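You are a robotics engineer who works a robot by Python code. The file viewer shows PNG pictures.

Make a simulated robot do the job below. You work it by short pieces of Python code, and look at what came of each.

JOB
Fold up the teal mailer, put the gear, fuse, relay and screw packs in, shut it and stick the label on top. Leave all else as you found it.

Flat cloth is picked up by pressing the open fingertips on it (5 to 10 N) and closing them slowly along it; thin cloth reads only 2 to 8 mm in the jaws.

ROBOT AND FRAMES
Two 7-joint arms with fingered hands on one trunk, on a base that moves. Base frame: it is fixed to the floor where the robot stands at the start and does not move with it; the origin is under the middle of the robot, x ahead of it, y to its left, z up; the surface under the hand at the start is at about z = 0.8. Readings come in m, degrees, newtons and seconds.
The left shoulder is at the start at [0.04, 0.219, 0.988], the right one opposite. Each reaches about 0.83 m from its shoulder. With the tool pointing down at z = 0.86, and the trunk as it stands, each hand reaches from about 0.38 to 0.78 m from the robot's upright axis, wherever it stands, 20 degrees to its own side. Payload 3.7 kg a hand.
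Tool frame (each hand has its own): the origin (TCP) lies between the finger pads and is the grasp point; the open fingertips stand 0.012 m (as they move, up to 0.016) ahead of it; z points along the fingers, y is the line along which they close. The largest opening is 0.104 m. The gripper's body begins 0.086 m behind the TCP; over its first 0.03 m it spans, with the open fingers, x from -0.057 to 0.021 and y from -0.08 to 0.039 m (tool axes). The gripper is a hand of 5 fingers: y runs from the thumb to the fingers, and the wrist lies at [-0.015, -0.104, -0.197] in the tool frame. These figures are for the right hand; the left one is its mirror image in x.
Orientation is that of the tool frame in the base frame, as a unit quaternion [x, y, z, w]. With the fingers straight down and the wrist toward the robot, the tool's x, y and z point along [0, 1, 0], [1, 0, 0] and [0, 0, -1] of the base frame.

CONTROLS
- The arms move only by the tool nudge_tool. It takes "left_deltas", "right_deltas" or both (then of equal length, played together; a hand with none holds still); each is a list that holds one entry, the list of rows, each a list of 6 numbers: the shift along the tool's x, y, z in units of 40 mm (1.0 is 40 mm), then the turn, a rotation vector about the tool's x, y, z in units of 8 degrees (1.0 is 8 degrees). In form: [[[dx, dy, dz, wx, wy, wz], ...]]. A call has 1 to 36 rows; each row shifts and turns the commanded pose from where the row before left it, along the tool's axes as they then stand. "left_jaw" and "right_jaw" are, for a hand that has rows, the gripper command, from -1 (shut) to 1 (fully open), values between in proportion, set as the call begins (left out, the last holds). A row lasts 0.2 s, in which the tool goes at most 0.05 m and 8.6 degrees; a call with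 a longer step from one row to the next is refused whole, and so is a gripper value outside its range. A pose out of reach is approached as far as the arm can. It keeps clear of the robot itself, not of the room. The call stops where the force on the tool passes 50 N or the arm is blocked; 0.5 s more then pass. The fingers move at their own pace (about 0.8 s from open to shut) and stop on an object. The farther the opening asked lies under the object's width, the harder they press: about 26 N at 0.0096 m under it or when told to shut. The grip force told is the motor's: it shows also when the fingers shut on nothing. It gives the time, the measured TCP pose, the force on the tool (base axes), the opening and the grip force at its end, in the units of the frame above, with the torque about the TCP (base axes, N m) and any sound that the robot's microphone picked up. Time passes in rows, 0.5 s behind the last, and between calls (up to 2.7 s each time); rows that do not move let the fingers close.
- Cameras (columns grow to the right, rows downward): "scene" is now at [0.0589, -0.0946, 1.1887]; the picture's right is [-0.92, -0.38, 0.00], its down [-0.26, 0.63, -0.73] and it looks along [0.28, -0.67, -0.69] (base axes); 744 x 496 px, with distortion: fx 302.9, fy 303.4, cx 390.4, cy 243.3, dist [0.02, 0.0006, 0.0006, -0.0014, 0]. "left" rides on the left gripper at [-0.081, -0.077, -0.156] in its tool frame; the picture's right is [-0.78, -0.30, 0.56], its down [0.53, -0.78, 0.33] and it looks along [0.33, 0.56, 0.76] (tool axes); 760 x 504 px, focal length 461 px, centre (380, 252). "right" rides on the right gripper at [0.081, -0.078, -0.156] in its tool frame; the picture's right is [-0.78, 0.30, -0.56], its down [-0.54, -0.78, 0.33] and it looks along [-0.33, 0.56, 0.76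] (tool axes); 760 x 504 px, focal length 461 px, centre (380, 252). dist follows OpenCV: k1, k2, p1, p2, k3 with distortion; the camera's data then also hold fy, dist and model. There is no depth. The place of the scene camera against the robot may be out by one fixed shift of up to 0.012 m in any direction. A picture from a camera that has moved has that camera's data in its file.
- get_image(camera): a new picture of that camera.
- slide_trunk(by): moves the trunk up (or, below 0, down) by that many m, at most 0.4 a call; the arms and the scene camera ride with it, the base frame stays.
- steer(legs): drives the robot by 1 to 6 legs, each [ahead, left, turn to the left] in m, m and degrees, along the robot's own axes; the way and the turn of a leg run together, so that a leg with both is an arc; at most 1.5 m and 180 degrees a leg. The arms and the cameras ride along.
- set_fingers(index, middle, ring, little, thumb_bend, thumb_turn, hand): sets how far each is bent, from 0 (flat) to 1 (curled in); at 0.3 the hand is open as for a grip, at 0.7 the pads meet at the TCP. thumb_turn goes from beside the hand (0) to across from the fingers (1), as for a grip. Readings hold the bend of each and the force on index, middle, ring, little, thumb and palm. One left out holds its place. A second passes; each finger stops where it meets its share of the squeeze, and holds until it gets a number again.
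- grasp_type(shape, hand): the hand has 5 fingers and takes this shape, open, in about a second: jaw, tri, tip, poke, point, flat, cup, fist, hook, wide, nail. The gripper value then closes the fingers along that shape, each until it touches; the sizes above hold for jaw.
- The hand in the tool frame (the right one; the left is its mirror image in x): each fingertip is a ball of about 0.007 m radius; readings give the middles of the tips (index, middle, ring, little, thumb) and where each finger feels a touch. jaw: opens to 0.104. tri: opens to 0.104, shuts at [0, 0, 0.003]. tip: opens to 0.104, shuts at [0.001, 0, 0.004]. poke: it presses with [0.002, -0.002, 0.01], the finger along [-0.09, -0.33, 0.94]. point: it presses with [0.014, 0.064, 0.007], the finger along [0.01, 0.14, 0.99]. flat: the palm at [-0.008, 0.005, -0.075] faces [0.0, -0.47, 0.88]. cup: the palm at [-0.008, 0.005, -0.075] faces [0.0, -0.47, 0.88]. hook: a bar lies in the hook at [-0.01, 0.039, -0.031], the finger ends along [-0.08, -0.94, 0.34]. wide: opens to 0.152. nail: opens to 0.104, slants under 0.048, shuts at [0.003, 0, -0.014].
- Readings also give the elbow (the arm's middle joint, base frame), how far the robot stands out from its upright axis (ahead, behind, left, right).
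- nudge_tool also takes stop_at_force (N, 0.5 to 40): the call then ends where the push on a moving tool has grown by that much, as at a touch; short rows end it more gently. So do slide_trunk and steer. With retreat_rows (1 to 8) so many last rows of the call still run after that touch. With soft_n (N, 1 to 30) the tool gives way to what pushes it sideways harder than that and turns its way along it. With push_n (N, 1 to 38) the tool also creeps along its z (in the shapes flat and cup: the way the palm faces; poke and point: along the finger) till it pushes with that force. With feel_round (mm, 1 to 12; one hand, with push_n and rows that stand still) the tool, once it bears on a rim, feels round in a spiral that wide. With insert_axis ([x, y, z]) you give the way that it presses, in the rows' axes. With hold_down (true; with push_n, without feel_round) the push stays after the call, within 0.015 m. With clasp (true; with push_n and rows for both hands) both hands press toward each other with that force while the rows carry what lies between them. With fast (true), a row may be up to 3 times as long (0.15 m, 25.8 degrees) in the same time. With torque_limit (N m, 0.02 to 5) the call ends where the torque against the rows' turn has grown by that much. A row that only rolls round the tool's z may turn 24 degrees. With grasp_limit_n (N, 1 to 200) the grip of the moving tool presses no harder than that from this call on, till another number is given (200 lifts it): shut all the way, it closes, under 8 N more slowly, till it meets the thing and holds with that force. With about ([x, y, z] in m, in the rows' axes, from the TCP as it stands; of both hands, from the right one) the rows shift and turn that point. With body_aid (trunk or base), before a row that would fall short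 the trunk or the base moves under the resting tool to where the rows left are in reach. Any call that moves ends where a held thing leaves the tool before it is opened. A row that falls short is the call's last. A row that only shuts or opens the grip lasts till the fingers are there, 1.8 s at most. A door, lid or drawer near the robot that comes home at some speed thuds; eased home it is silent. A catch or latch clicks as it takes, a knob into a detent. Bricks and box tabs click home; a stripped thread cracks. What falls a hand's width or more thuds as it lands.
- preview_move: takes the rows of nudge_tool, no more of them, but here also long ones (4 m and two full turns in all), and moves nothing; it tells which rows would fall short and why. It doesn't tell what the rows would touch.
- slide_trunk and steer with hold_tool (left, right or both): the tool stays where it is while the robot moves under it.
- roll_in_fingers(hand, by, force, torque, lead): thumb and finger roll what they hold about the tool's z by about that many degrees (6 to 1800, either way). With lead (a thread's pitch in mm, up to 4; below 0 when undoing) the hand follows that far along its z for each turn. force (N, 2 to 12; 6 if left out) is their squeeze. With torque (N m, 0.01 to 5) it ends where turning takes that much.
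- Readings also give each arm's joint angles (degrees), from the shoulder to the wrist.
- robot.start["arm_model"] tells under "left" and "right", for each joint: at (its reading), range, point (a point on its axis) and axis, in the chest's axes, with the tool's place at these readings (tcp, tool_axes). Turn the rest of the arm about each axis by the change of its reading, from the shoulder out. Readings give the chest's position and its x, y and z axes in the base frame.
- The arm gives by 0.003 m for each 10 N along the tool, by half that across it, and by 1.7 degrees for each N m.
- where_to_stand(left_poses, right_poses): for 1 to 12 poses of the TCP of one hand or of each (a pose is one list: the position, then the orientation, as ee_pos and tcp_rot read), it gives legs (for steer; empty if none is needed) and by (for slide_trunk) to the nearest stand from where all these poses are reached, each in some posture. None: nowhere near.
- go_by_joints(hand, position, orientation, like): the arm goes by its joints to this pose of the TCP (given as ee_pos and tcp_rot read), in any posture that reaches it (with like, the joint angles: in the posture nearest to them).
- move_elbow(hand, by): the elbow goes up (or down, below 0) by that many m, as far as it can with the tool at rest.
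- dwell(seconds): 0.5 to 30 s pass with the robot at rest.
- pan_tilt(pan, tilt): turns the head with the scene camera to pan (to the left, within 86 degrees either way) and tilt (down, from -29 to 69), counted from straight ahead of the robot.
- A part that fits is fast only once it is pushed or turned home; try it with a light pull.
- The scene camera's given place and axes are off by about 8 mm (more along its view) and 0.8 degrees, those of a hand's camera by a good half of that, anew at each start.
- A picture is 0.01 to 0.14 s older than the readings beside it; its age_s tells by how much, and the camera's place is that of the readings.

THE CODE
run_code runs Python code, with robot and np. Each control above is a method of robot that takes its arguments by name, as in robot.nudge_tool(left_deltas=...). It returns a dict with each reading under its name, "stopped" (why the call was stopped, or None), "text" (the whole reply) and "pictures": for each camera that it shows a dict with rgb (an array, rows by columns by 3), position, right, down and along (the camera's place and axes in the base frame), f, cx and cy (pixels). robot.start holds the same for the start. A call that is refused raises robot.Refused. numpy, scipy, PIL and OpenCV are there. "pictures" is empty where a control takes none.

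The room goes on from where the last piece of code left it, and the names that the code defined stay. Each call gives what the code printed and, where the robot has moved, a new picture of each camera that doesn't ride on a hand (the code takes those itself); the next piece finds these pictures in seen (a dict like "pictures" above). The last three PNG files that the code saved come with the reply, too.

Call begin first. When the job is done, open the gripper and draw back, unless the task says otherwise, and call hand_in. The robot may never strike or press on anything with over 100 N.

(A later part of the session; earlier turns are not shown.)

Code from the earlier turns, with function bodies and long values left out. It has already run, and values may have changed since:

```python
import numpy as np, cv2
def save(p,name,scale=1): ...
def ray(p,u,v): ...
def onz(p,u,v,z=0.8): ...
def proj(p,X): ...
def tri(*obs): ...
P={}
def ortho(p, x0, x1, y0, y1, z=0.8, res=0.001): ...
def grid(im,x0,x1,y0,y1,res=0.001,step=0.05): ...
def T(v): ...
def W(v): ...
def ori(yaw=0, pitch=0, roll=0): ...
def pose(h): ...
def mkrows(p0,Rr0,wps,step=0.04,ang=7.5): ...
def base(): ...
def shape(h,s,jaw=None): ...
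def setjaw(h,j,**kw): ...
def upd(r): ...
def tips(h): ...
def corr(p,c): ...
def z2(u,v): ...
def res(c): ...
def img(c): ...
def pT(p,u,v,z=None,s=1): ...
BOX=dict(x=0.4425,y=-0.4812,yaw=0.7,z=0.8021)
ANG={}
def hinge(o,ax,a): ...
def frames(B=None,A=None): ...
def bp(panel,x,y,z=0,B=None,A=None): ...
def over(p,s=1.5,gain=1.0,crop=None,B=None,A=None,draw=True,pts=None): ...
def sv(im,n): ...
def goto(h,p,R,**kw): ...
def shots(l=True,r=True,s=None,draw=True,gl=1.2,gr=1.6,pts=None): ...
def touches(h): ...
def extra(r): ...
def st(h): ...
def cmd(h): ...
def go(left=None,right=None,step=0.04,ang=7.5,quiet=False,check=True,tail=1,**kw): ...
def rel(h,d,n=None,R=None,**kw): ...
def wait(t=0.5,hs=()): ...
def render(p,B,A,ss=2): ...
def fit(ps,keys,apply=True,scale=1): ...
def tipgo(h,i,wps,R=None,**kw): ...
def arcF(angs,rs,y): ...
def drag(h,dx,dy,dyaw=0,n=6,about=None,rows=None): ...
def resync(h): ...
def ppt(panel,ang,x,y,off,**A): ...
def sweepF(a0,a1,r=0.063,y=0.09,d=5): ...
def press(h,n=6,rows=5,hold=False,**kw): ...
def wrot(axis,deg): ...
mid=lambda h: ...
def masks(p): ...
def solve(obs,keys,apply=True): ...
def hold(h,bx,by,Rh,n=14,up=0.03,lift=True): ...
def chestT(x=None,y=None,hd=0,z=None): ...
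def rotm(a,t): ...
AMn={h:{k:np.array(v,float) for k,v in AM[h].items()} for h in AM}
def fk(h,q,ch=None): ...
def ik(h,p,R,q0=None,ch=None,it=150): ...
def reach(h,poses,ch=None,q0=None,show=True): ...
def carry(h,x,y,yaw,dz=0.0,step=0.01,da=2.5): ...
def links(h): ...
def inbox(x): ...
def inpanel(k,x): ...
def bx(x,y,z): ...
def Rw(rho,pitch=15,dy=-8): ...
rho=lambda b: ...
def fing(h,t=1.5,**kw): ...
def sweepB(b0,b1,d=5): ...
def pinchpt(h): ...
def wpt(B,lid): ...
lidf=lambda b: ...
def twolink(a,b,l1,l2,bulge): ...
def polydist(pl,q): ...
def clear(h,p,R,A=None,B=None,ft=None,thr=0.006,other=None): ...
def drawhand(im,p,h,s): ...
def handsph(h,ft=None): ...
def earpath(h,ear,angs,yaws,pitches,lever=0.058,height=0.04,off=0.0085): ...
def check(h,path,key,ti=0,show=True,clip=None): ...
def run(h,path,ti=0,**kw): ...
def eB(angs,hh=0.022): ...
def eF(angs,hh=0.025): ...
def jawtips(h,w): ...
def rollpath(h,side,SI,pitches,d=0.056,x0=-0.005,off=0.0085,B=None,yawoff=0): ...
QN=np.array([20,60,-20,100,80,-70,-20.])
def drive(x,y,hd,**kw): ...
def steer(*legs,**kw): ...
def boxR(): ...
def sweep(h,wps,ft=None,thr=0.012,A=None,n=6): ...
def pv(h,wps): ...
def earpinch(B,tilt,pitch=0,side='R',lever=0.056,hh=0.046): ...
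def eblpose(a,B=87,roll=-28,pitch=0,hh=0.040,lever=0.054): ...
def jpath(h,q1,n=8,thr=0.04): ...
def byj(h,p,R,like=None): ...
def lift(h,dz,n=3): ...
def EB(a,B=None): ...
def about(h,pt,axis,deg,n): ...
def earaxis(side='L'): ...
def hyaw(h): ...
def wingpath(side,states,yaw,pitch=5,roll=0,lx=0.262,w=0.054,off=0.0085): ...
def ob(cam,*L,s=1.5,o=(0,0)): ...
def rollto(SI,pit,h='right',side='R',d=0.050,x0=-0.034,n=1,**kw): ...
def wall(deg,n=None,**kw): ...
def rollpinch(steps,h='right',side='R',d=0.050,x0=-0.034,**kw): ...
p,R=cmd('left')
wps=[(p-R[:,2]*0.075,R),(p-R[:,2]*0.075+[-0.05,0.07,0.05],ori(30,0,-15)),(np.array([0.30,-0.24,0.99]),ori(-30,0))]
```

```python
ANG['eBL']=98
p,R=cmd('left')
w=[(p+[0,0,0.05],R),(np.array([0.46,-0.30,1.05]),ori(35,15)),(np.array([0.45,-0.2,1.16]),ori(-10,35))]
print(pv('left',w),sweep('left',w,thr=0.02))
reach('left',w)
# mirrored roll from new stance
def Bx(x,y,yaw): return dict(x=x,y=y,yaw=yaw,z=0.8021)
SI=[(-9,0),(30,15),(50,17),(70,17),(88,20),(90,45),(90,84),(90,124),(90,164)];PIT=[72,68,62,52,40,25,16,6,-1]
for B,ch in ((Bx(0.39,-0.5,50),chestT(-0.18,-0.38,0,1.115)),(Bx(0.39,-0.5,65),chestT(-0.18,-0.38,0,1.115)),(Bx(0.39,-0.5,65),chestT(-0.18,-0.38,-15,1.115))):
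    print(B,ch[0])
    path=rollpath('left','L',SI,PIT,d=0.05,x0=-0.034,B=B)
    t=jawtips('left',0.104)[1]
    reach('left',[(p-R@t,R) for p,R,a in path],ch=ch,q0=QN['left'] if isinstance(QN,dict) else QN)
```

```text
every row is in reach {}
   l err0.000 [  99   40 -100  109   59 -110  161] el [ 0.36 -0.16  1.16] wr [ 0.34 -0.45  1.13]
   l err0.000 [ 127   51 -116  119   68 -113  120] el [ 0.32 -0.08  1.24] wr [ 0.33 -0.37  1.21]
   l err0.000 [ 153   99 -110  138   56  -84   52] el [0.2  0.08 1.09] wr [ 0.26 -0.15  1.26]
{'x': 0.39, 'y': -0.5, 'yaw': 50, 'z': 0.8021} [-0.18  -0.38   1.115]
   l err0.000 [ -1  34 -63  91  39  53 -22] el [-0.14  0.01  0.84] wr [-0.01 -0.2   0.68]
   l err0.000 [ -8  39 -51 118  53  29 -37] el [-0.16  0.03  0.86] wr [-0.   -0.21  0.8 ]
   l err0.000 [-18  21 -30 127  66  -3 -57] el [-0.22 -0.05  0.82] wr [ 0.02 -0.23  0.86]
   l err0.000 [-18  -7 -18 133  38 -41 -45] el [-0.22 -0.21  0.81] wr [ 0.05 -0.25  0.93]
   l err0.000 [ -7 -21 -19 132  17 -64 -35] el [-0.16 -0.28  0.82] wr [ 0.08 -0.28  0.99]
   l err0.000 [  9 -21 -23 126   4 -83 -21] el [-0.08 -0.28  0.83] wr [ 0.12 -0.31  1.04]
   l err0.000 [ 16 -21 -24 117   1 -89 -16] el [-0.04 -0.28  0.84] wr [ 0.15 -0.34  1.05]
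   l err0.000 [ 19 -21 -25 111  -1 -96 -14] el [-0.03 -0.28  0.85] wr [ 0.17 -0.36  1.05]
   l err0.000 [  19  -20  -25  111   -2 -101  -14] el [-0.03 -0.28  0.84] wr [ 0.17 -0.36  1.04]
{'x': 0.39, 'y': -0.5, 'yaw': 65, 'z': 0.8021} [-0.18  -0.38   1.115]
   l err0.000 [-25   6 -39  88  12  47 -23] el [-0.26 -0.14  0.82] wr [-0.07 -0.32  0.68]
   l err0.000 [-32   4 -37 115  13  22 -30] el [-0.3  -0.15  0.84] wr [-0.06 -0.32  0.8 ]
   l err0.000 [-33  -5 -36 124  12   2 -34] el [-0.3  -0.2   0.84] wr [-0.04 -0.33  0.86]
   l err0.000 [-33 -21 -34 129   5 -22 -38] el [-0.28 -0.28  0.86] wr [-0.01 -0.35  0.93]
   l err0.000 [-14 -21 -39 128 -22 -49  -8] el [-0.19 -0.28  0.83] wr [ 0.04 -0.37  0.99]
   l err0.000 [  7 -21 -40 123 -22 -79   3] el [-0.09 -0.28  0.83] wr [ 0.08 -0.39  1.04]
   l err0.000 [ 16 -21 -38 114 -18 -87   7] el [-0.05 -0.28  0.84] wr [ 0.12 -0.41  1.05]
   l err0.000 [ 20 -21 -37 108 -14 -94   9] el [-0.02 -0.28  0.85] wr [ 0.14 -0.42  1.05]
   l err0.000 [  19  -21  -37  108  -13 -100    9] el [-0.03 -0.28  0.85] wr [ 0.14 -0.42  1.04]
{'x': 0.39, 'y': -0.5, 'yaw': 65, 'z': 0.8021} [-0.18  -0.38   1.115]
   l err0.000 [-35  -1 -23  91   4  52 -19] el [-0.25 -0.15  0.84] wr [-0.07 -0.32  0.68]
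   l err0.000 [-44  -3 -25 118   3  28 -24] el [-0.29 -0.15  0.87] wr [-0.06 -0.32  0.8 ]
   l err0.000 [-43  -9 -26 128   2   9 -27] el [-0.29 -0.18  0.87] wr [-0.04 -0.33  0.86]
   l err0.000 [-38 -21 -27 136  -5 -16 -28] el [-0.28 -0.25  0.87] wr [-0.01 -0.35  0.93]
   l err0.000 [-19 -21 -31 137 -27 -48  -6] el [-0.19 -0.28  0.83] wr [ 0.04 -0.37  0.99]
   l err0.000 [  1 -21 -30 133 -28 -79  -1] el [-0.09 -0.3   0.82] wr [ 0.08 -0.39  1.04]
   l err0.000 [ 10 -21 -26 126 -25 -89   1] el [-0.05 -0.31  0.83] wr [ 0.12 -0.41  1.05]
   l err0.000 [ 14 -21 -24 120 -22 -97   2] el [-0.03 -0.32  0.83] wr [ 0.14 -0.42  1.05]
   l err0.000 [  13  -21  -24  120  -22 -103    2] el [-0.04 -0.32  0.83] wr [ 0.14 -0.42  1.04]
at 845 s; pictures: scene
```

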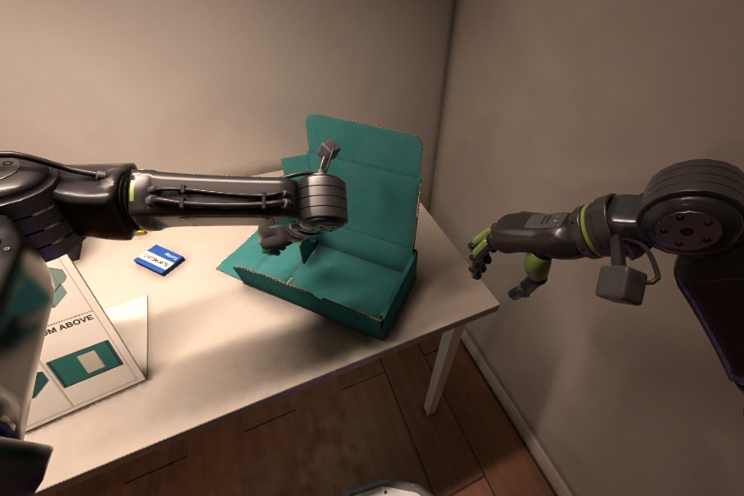

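```python
print(QN)
for ch in (chestT(-0.18,-0.38,0,1.115),chestT(-0.15,-0.38,0,1.115),chestT(-0.16,-0.36,-10,1.115)):
    print(ch[0])
    ps=[]
    for f in np.linspace(0,1,6):
        B=Bx(0.412-0.022*f,-0.4685-0.0315*f,-43+98*f)
        ps.append((bp('F',-0.127,-0.02,0,B),ori(B['yaw'],4)))
    reach('right',ps,ch=ch,q0=[30,45,-20,125,80,-80,0])
print(AMn['right']['range'].T,AMn['left']['range'].T)
```

```text
[ 20.  60. -20. 100.  80. -70. -20.]
[-0.18  -0.38   1.115]
   r err0.000 [  35  -14  -32   91  -35 -113   60] el [ 0.05 -0.51  0.88] wr [ 0.24 -0.36  1.04]
   r err0.000 [  29   -4  -30  107  -22 -107   43] el [ 0.03 -0.57  0.85] wr [ 0.21 -0.43  1.04]
   r err0.000 [  26    6  -23  115   -3 -100   27] el [ 0.02 -0.62  0.84] wr [ 0.2  -0.5   1.04]
   r err0.000 [ 26  15 -15 115  20 -93   9] el [ 0.01 -0.67  0.85] wr [ 0.21 -0.58  1.04]
   r err0.000 [ 29  22 -10 106  42 -89 -12] el [ 0.02 -0.71  0.87] wr [ 0.25 -0.64  1.04]
   r err0.000 [ 37  25 -11  90  58 -90 -36] el [ 0.05 -0.73  0.9 ] wr [ 0.3  -0.69  1.04]
[-0.15  -0.38   1.115]
   r err0.000 [  77   12  -90   97   43 -113  121] el [ 0.2  -0.65  1.05] wr [ 0.24 -0.36  1.04]
   r err0.000 [  79   26  -93  113   39 -101  109] el [ 0.18 -0.72  1.06] wr [ 0.21 -0.43  1.04]
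   r err0.000 [ 81  40 -96 122  36 -82  91] el [ 0.14 -0.79  1.07] wr [ 0.2  -0.5   1.04]
   r err0.000 [ 83  53 -99 121  41 -59  67] el [ 0.09 -0.84  1.09] wr [ 0.21 -0.58  1.04]
   r err0.000 [  89   59 -104  113   63  -39   31] el [ 0.07 -0.86  1.11] wr [ 0.25 -0.64  1.04]
   r err0.000 [  89   58 -103   98  103  -37  -24] el [ 0.07 -0.86  1.11] wr [ 0.3  -0.69  1.04]
[-0.16  -0.36   1.115]
   r err0.000 [  38  -15  -42   89  -27 -113   63] el [ 0.05 -0.52  0.89] wr [ 0.24 -0.36  1.04]
   r err0.000 [  33   -4  -40  104  -15 -107   47] el [ 0.03 -0.58  0.86] wr [ 0.21 -0.43  1.04]
   r err0.000 [ 31   7 -34 112   4 -98  30] el [ 0.01 -0.64  0.85] wr [ 0.2  -0.5   1.04]
   r err0.000 [ 32  16 -27 111  25 -89  12] el [ 0.   -0.69  0.86] wr [ 0.21 -0.58  1.04]
   r err0.000 [ 36  22 -24 101  47 -84 -11] el [ 0.01 -0.72  0.89] wr [ 0.25 -0.64  1.04]
   r err0.000 [ 44  22 -24  84  64 -85 -37] el [ 0.04 -0.73  0.92] wr [ 0.3  -0.69  1.04]
[[ -66.  -23. -147.    2. -164. -115. -172.]
 [ 170.  147.  147.  144.  164.  115.  172.]] [[ -66.  -23. -147.    2. -164. -115. -172.]
 [ 170.  147.  147.  144.  164.  115.  172.]]
at 845 s; pictures: none, as the robot has not moved
```

```python
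p,R=cmd('left')
w=[(p+[0,0,0.05],R),(np.array([0.465,-0.35,1.0]),ori(35,10)),(np.array([0.46,-0.33,1.0]),ori(-15,12))]
print(pv('left',w),sweep('left',w,thr=0.02))
go(left=w)
r=upd(robot.move_elbow(hand='left',by=-0.25));extra(r);st('left');links('left')
```

```text
every row is in reach {}
L p[ 0.46   -0.3252  0.9989] err[-0.   4.8 -1.1] z[ 0.2  -0.06 -0.98] y[ 0.95 -0.24  0.21] F[ 0.2 -0.4 -0.4] w0.0386 ff[0.1, 0.0, 0.0, 0.0, 0.0, 0.0] el[0.27 0.01 1.17] q[120, 74, -112, 130, 53, -75, 77]
L p[ 0.4589 -0.3265  0.9977] err[-1.1  3.5 -2.3] z[ 0.2  -0.06 -0.98] y[ 0.95 -0.24  0.21] F[-0.6  0.4 -0.4] w0.0386 ff[0.1, 0.0, 0.0, 0.0, 0.0, 0.1] el[ 0.28 -0.13  0.92] q[36, 35, -2, 130, 24, -114, 31]
    left elbow [ 0.28  -0.124  0.921] wrist [ 0.325 -0.273  1.17 ]
at 852 s; pictures: scene
```

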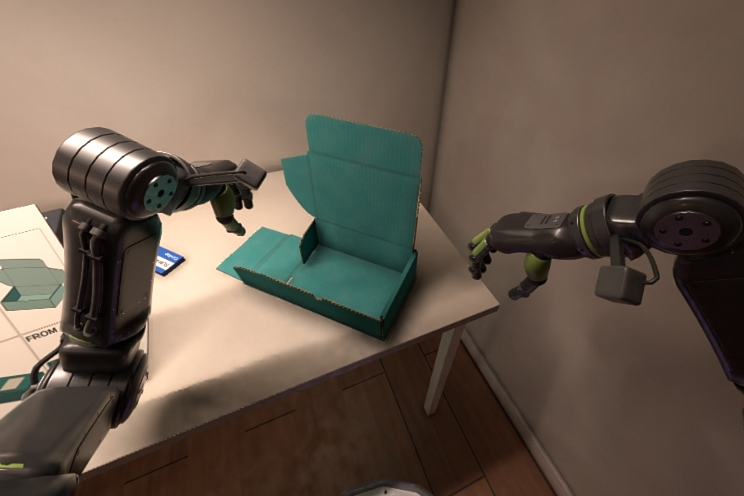

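```python
steer([-0.057,-0.044,0],[0,0,29.7])
r=upd(robot.pan_tilt(pan=-10,tilt=45))
st('left');st('right')
shots(False,True,(150,650,50,383))
```

```text
base [-0.1721 -0.3794] 0.40000000000000213 chest z 1.1221 [0.517, 0.368, 0.476, 0.471]
L p[ 0.2923 -0.063   0.9982] z[ 0.2   0.06 -0.98] y[0.94 0.26 0.21] F[-0.3  0.5  0.4] w0.0386 ff[0.0, 0.0, 0.1, 0.0, 0.0, 0.0] el[0.03 0.02 0.93] q[36, 35, -3, 130, 24, -114, 31]
R p[ 0.2395 -0.4769  0.9726] z[ 0.04  0.07 -1.  ] y[0.51 0.86 0.08] F[-0.3 -0.2 -0.6] w0.0387 ff[0.0, 0.0, 0.1, 0.0, 0.0, 0.0] el[ 0.08 -0.78  0.97] q[50, 36, -30, 123, 72, -92, 4]
at 856 s; pictures: scene, r.png, s.png
```

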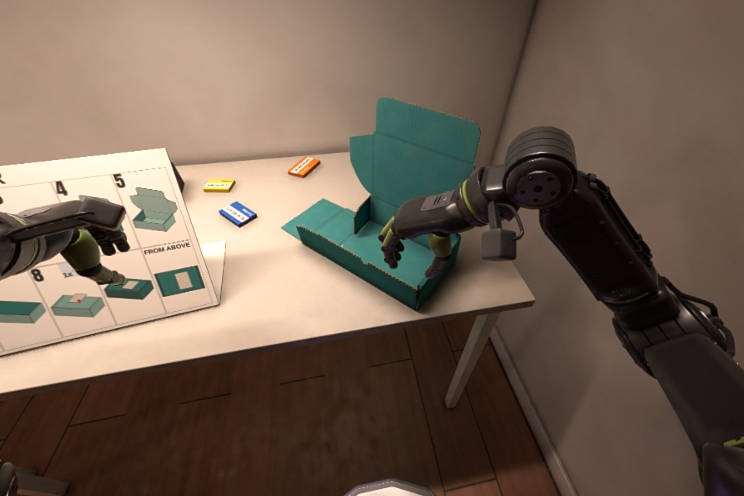

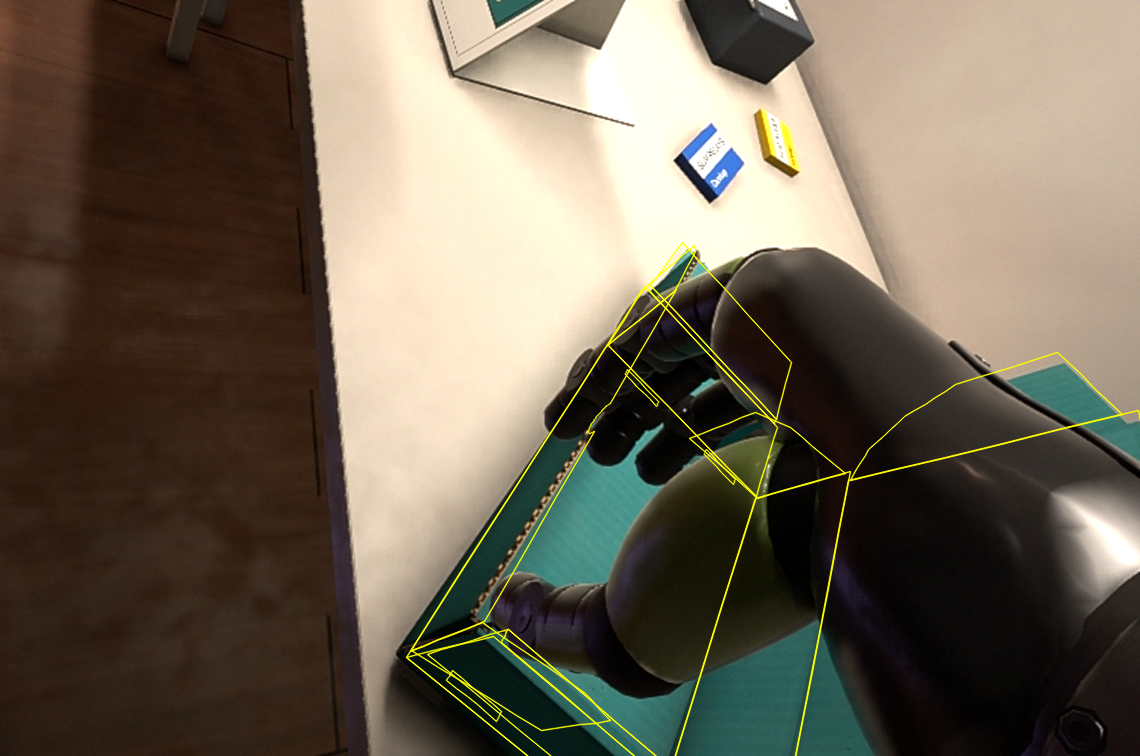

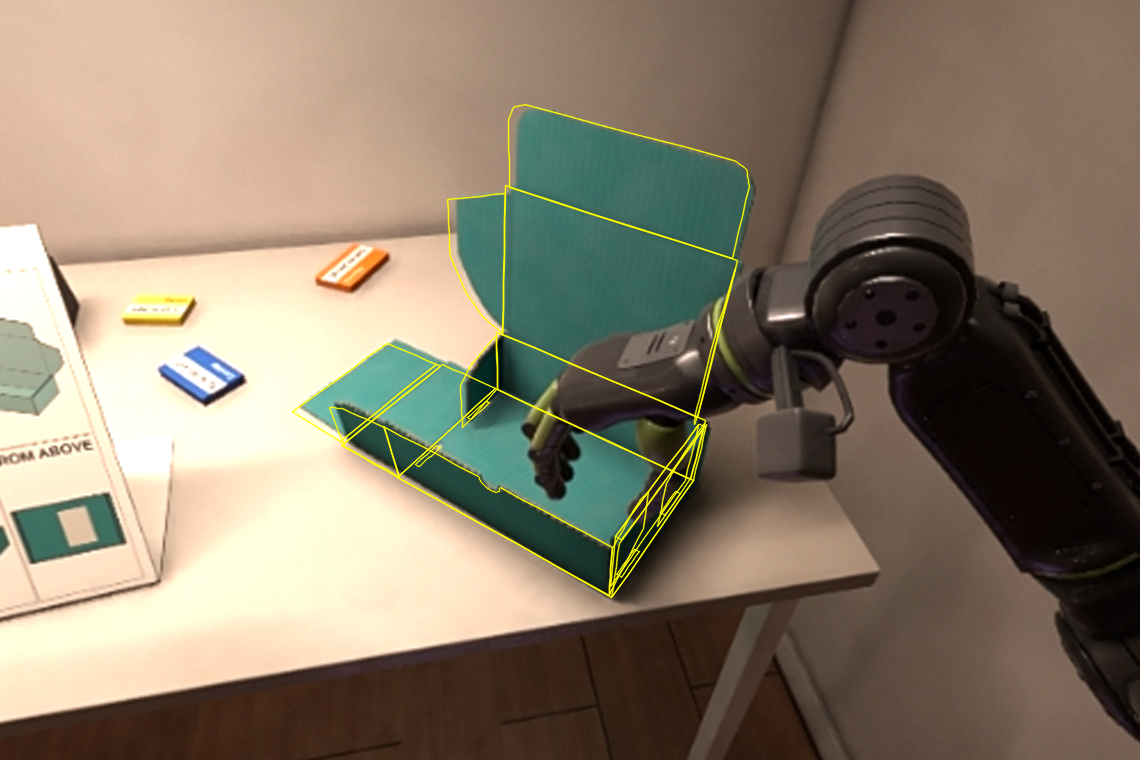

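```python
Rg=ori(BOX['yaw'],14);pg=bp('F',-0.129,-0.036)
w=[(np.array([0.28,-0.45,0.97]),ori(10,12)),(pg+[0,0,0.085],Rg)]
print(pv('right',w+[(pg,Rg)]),sweep('right',w+[(pg,Rg)],thr=0.015))
go(right=w)
shots(False,True,(250,600,100,333),pts=[pg])
```

```text
every row is in reach {}
R p[ 0.3262 -0.436   0.9346] err[1.3 0.5 0.6] z[ 0.18 -0.17 -0.97] y[ 0.7  -0.67  0.25] F[0.2 0.2 0.3] w0.0387 ff[0.1, 0.0, 0.0, 0.2, 0.0, 0.0] el[ 0.18 -0.63  1.14] q[94, 10, -99, 100, 53, -116, 127]
at 860 s; pictures: scene, r.png, s.png
```

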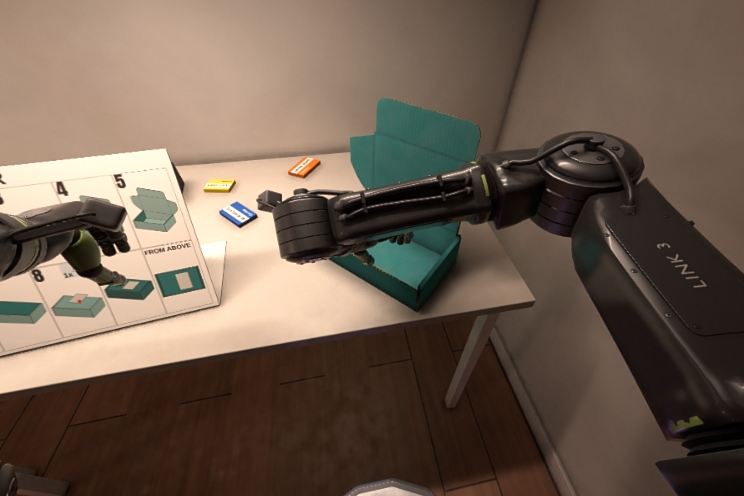

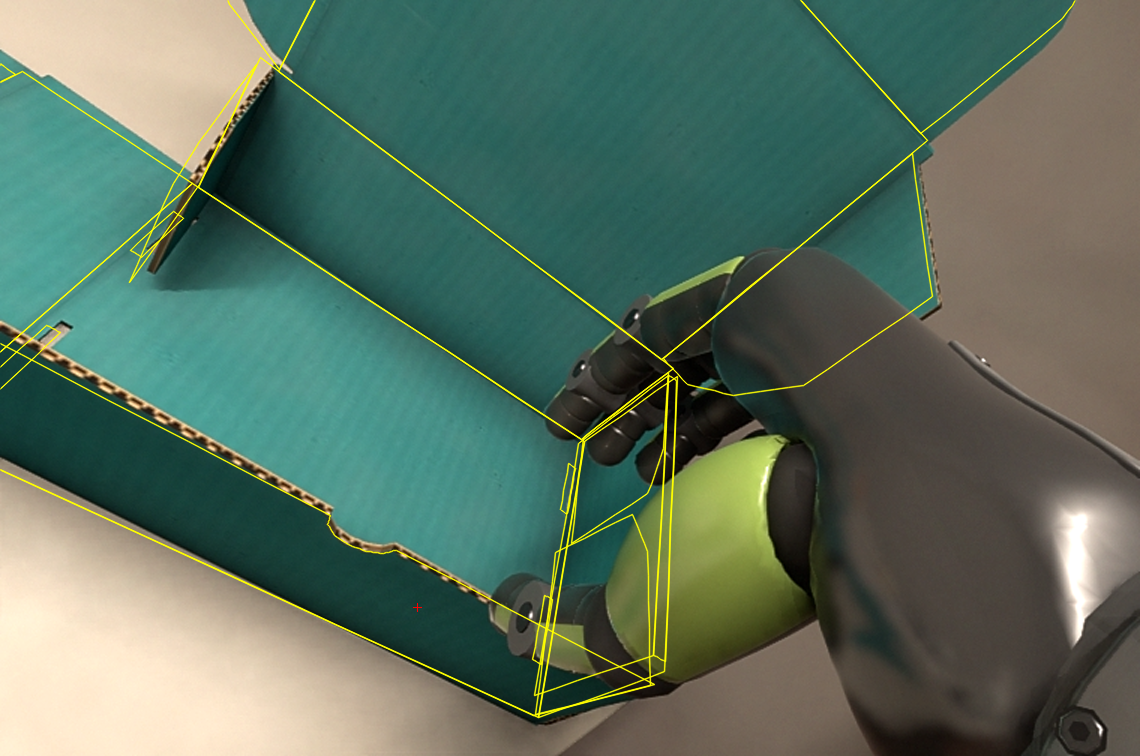

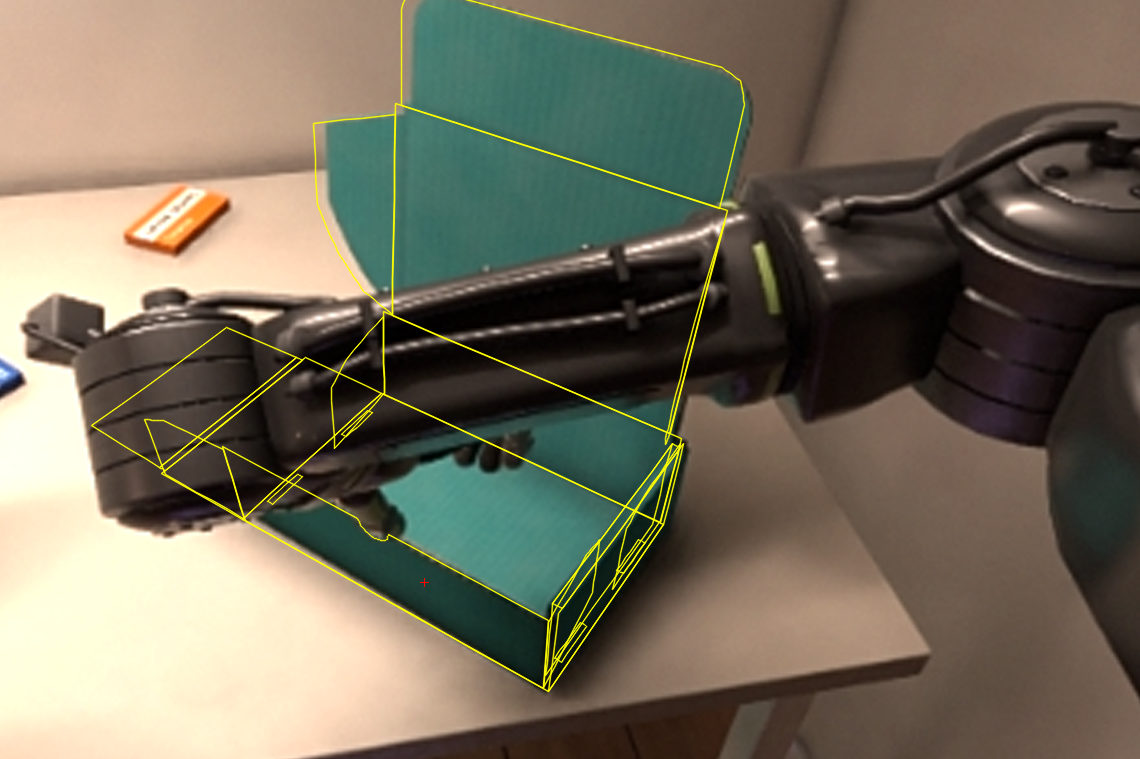

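```python
ANG['F']=88;ANG['eBL']=100
pg=bp('F',-0.129,-0.036)+boxR()@[0.001,0,0]
go(right=[(pg,Rg,6)],stop_at_force=4)
setjaw('right',-1,grasp_limit_n=18);wait(0.5,['right'])
shots(False,True,None)
```

```text
R p[ 0.328  -0.4378  0.8501] err[1.1 0.5 1. ] z[ 0.18 -0.17 -0.97] y[ 0.7  -0.67  0.25] F[-0.1 -0.5  0.3] w0.0387 ff[0.0, 0.0, 0.0, 0.0, 0.1, 0.0] el[ 0.19 -0.62  1.12] q[91, 7, -112, 97, 52, -106, 135]
R p[ 0.3278 -0.4377  0.8499] err[0.9 0.6 0.8] z[ 0.18 -0.17 -0.97] y[ 0.7  -0.67  0.25] F[-0.8  0.3 -0.2] w0.0 ff[13.5, 1.9, 1.4, 1.2, 18.0, 0.0] el[ 0.18 -0.62  1.12] q[91, 7, -112, 97, 52, -106, 135]
     touch [(0, array([ 0.0108, -0.0009,  0.0035]), array([ 0.3352, -0.4298,  0.8463])), (1, array([-0.0106, -0.0019,  0.0015]), array([ 0.3194, -0.4443,  0.848 ])), (2, array([-0.027 , -0.0029, -0.0003]), array([ 0.3071, -0.4553,  0.8495])), (3, array([-0.0415, -0.0018, -0.0134]), array([ 0.2956, -0.4643,  0.8625])), (4, array([ 0.0016, -0.005 ,  0.0028]), array([ 0.3259, -0.4336,  0.846 ]))]
at 866 s; pictures: scene, r.png
```

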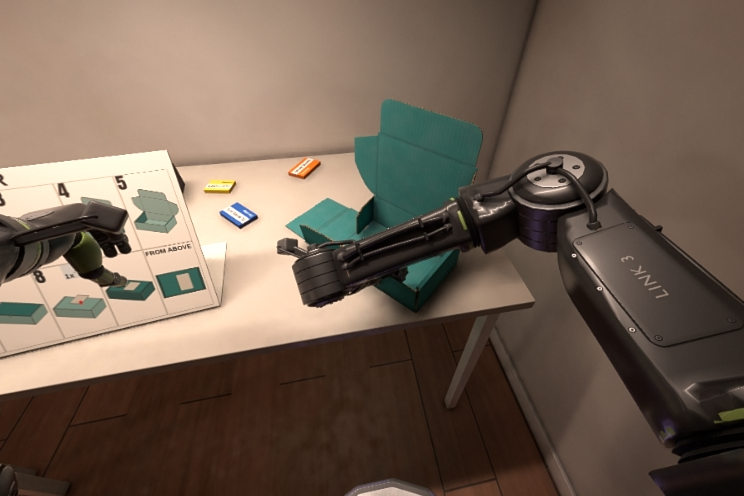

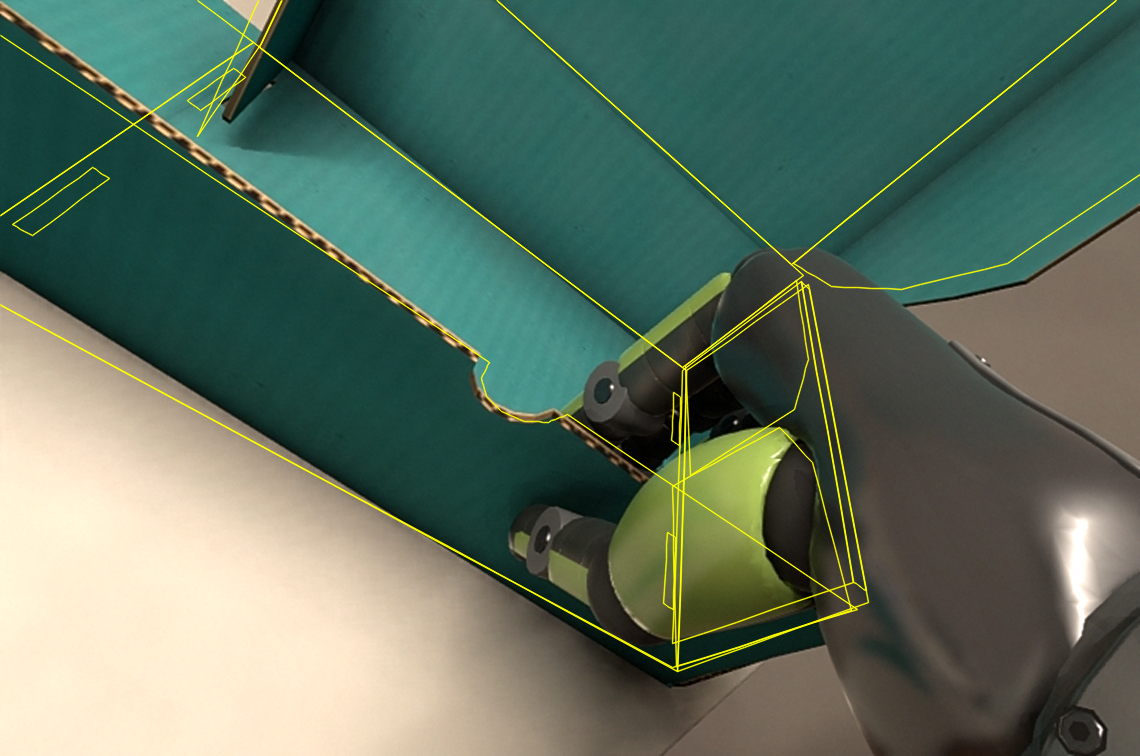

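```python
solve(ob('r',(290,62,'base',0.082,0.122),(672,684,'base',-0.082,-0.125),(476,362,'F',-0.159,0.0115),(559,414,'F',-0.159,-0.0115)),['x','y','yaw'])
carry('right',0.41,-0.485,5)
shots(False,False,(150,650,50,383))
```

```text
{'x': 0.409, 'y': -0.4704, 'yaw': -46.8} res [-2.6 -3.7  0.3  5.3  3.7 -3.6  0.3 -0.1]
R p[ 0.3353 -0.5306  0.8496] err[ 1.4 -1.   0.5] z[ 0.24  0.04 -0.97] y[0.96 0.15 0.24] F[ 0.1 -0.9  0. ] w0.0 ff[13.1, 1.8, 1.4, 0.0, 16.4, 0.1] el[ 0.1  -0.81  1.15] q[99, 46, -124, 120, 21, -55, 99]
     touch [(0, array([0.0074, 0.0001, 0.0037]), array([ 0.3352, -0.5232,  0.846 ])), (1, array([-0.0103, -0.002 ,  0.0004]), array([ 0.3351, -0.5411,  0.8487])), (2, array([-0.026 , -0.0036, -0.0016]), array([ 0.3355, -0.5569,  0.8502])), (4, array([ 0.    , -0.0044,  0.0031]), array([ 0.3319, -0.5312,  0.8455]))]
at 870 s; pictures: scene, s.png
```

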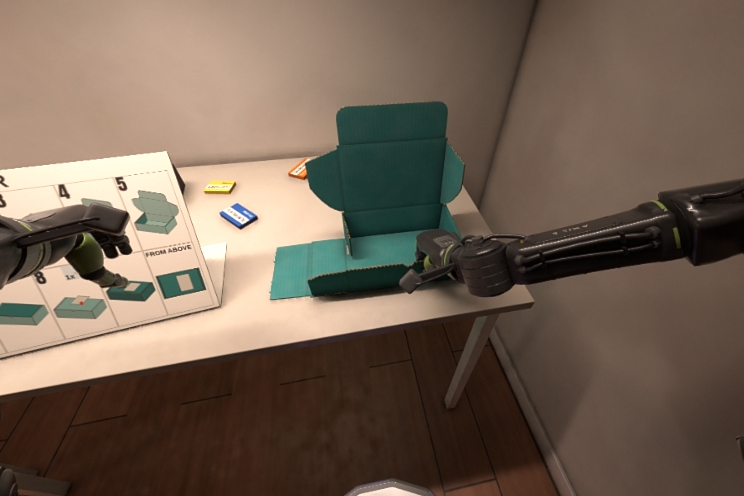

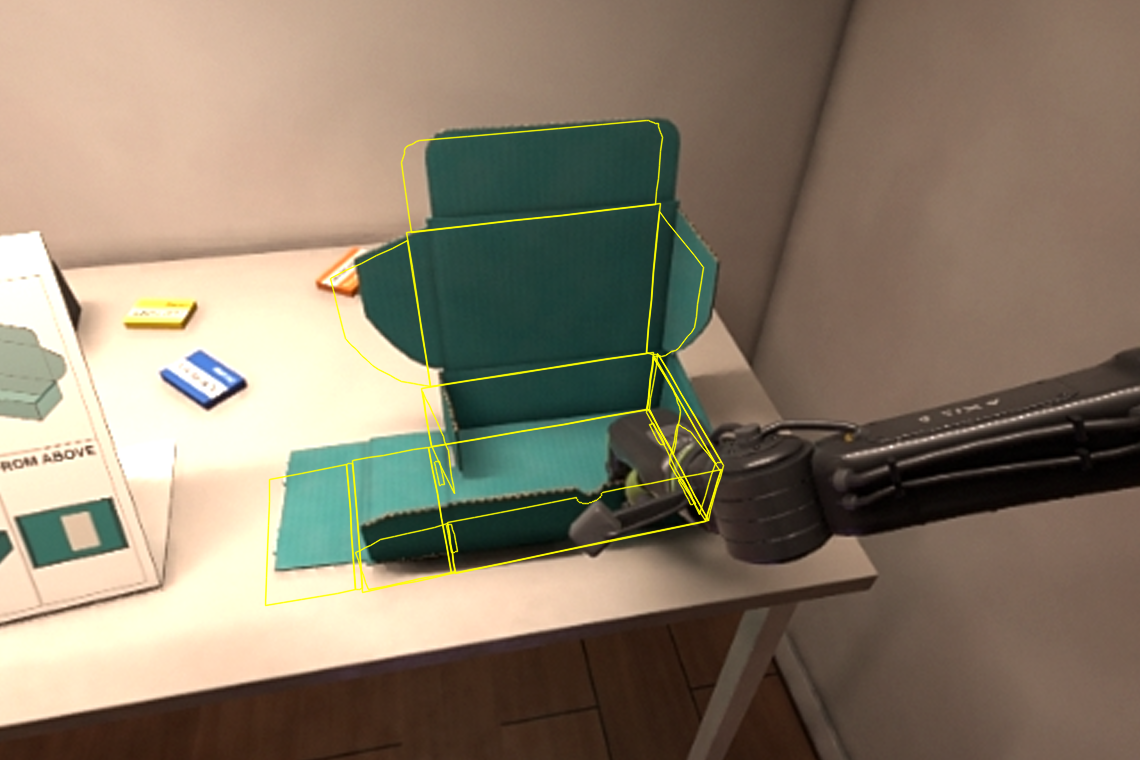

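```python
r=upd(robot.move_elbow(hand='right',by=-0.2));extra(r);st('right');links('right')
shots(False,True,(230,530,80,330),draw=False)
```

```text
R p[ 0.3352 -0.5307  0.8491] err[ 1.3 -1.1  0. ] z[ 0.24  0.04 -0.97] y[0.96 0.15 0.24] F[0.2 0.2 0. ] w0.0 ff[13.2, 1.6, 1.7, 0.2, 16.5, 0.0] el[ 0.03 -0.8   0.95] q[39, 44, -51, 120, 20, -72, 52]
     touch [(0, array([ 0.0057, -0.0009,  0.0036]), array([ 0.3344, -0.525 ,  0.8454])), (1, array([-0.009 , -0.0023,  0.0025]), array([ 0.335 , -0.5398,  0.8461])), (2, array([-0.0255, -0.0049, -0.0018]), array([ 0.334 , -0.5567,  0.8497])), (4, array([-0.0008, -0.0044,  0.0035]), array([ 0.332 , -0.532 ,  0.8446]))]
    right elbow [ 0.033 -0.804  0.948] wrist [ 0.191 -0.566  1.016]
at 873 s; pictures: scene, r.png, s.png
```

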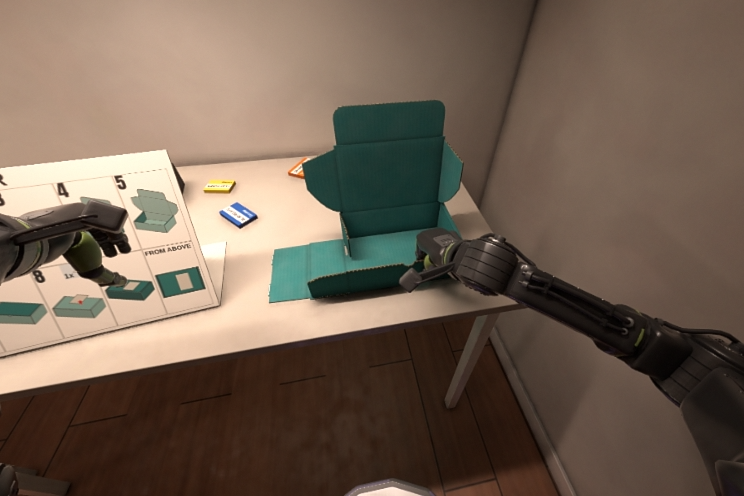

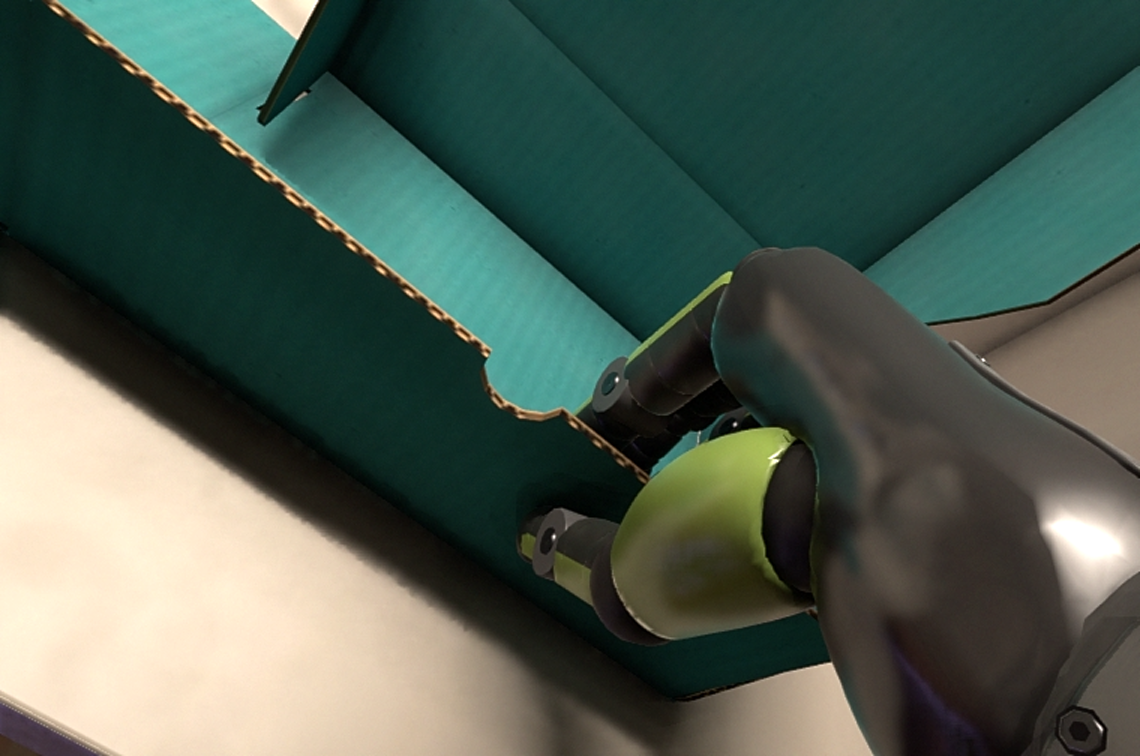

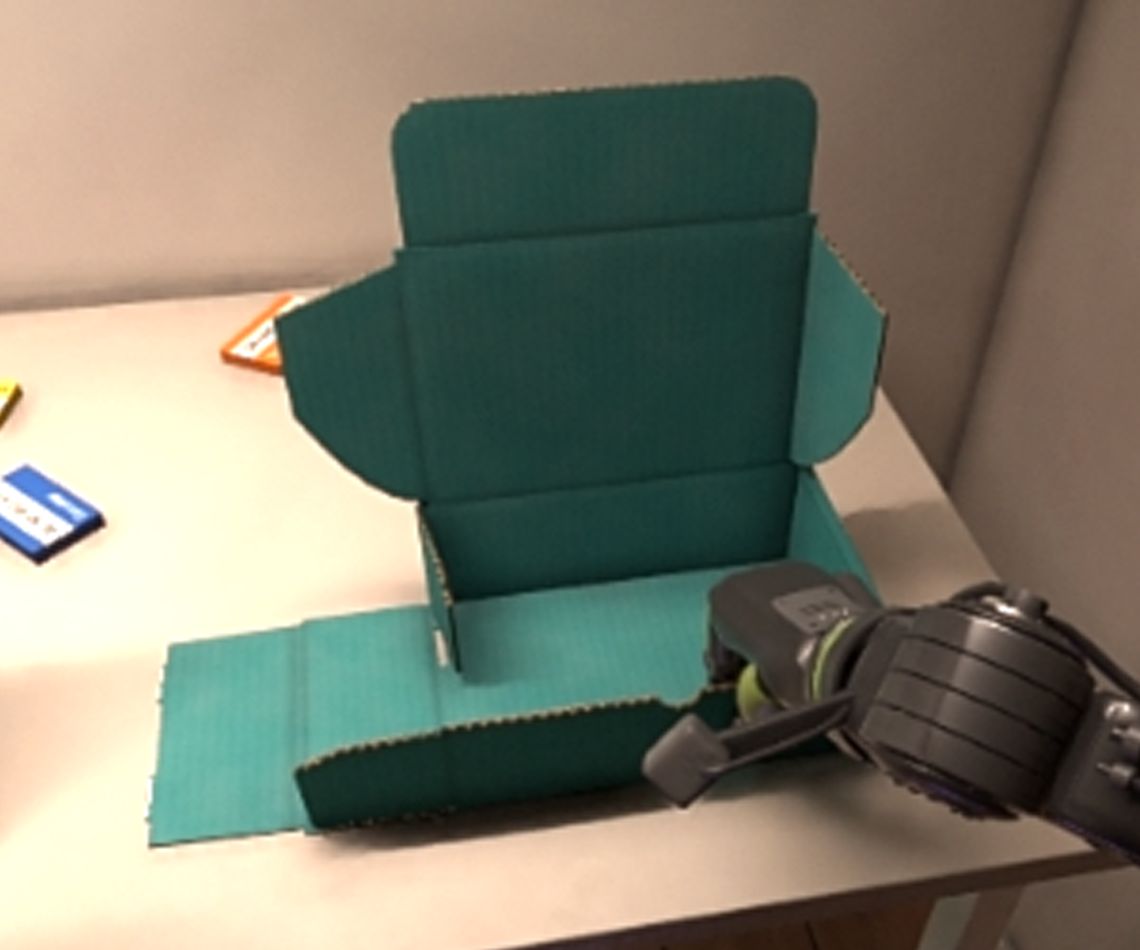

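```python
s_=1140/300
solve(ob('s',(150,845,'IL',-0.075,0.286),(168,646,'IL',0.075,0.286),(787,557,'base',0.082,-0.117),s=s_,o=(230,80))+ob('r',(330,72,'base',0.082,0.122),(672,698,'base',-0.082,-0.125)),['x','y','yaw'])
carry('right',0.398,-0.50,53)
shots(False,True,(230,530,80,380))
```

```text
{'x': 0.4187, 'y': -0.493, 'yaw': 1.2} res [-1.4  0.2 -0.1 -0.3 -0.6  1.1  0.6 -2.1  1.3  0.8]
R p[ 0.3749 -0.5888  0.8488] err[ 0.5  0.4 -0.3] z[ 0.12  0.21 -0.97] y[0.48 0.84 0.24] F[-0.2  0.3 -0.5] w0.0 ff[13.5, 1.5, 0.9, 0.2, 16.0, 0.0] el[ 0.04 -0.84  1.01] q[52, 51, -52, 85, 100, -53, -45]
     touch [(0, array([ 0.0058, -0.0001,  0.0034]), array([ 0.3702, -0.5853,  0.8455])), (1, array([-0.0086, -0.0022,  0.0019]), array([ 0.3815, -0.5945,  0.8464])), (2, array([-0.0264, -0.0036, -0.0015]), array([ 0.3959, -0.6052,  0.8493])), (4, array([-0.0006, -0.0044,  0.003 ]), array([ 0.3736, -0.5922,  0.8448]))]
at 877 s; pictures: scene, r.png, s.png
```

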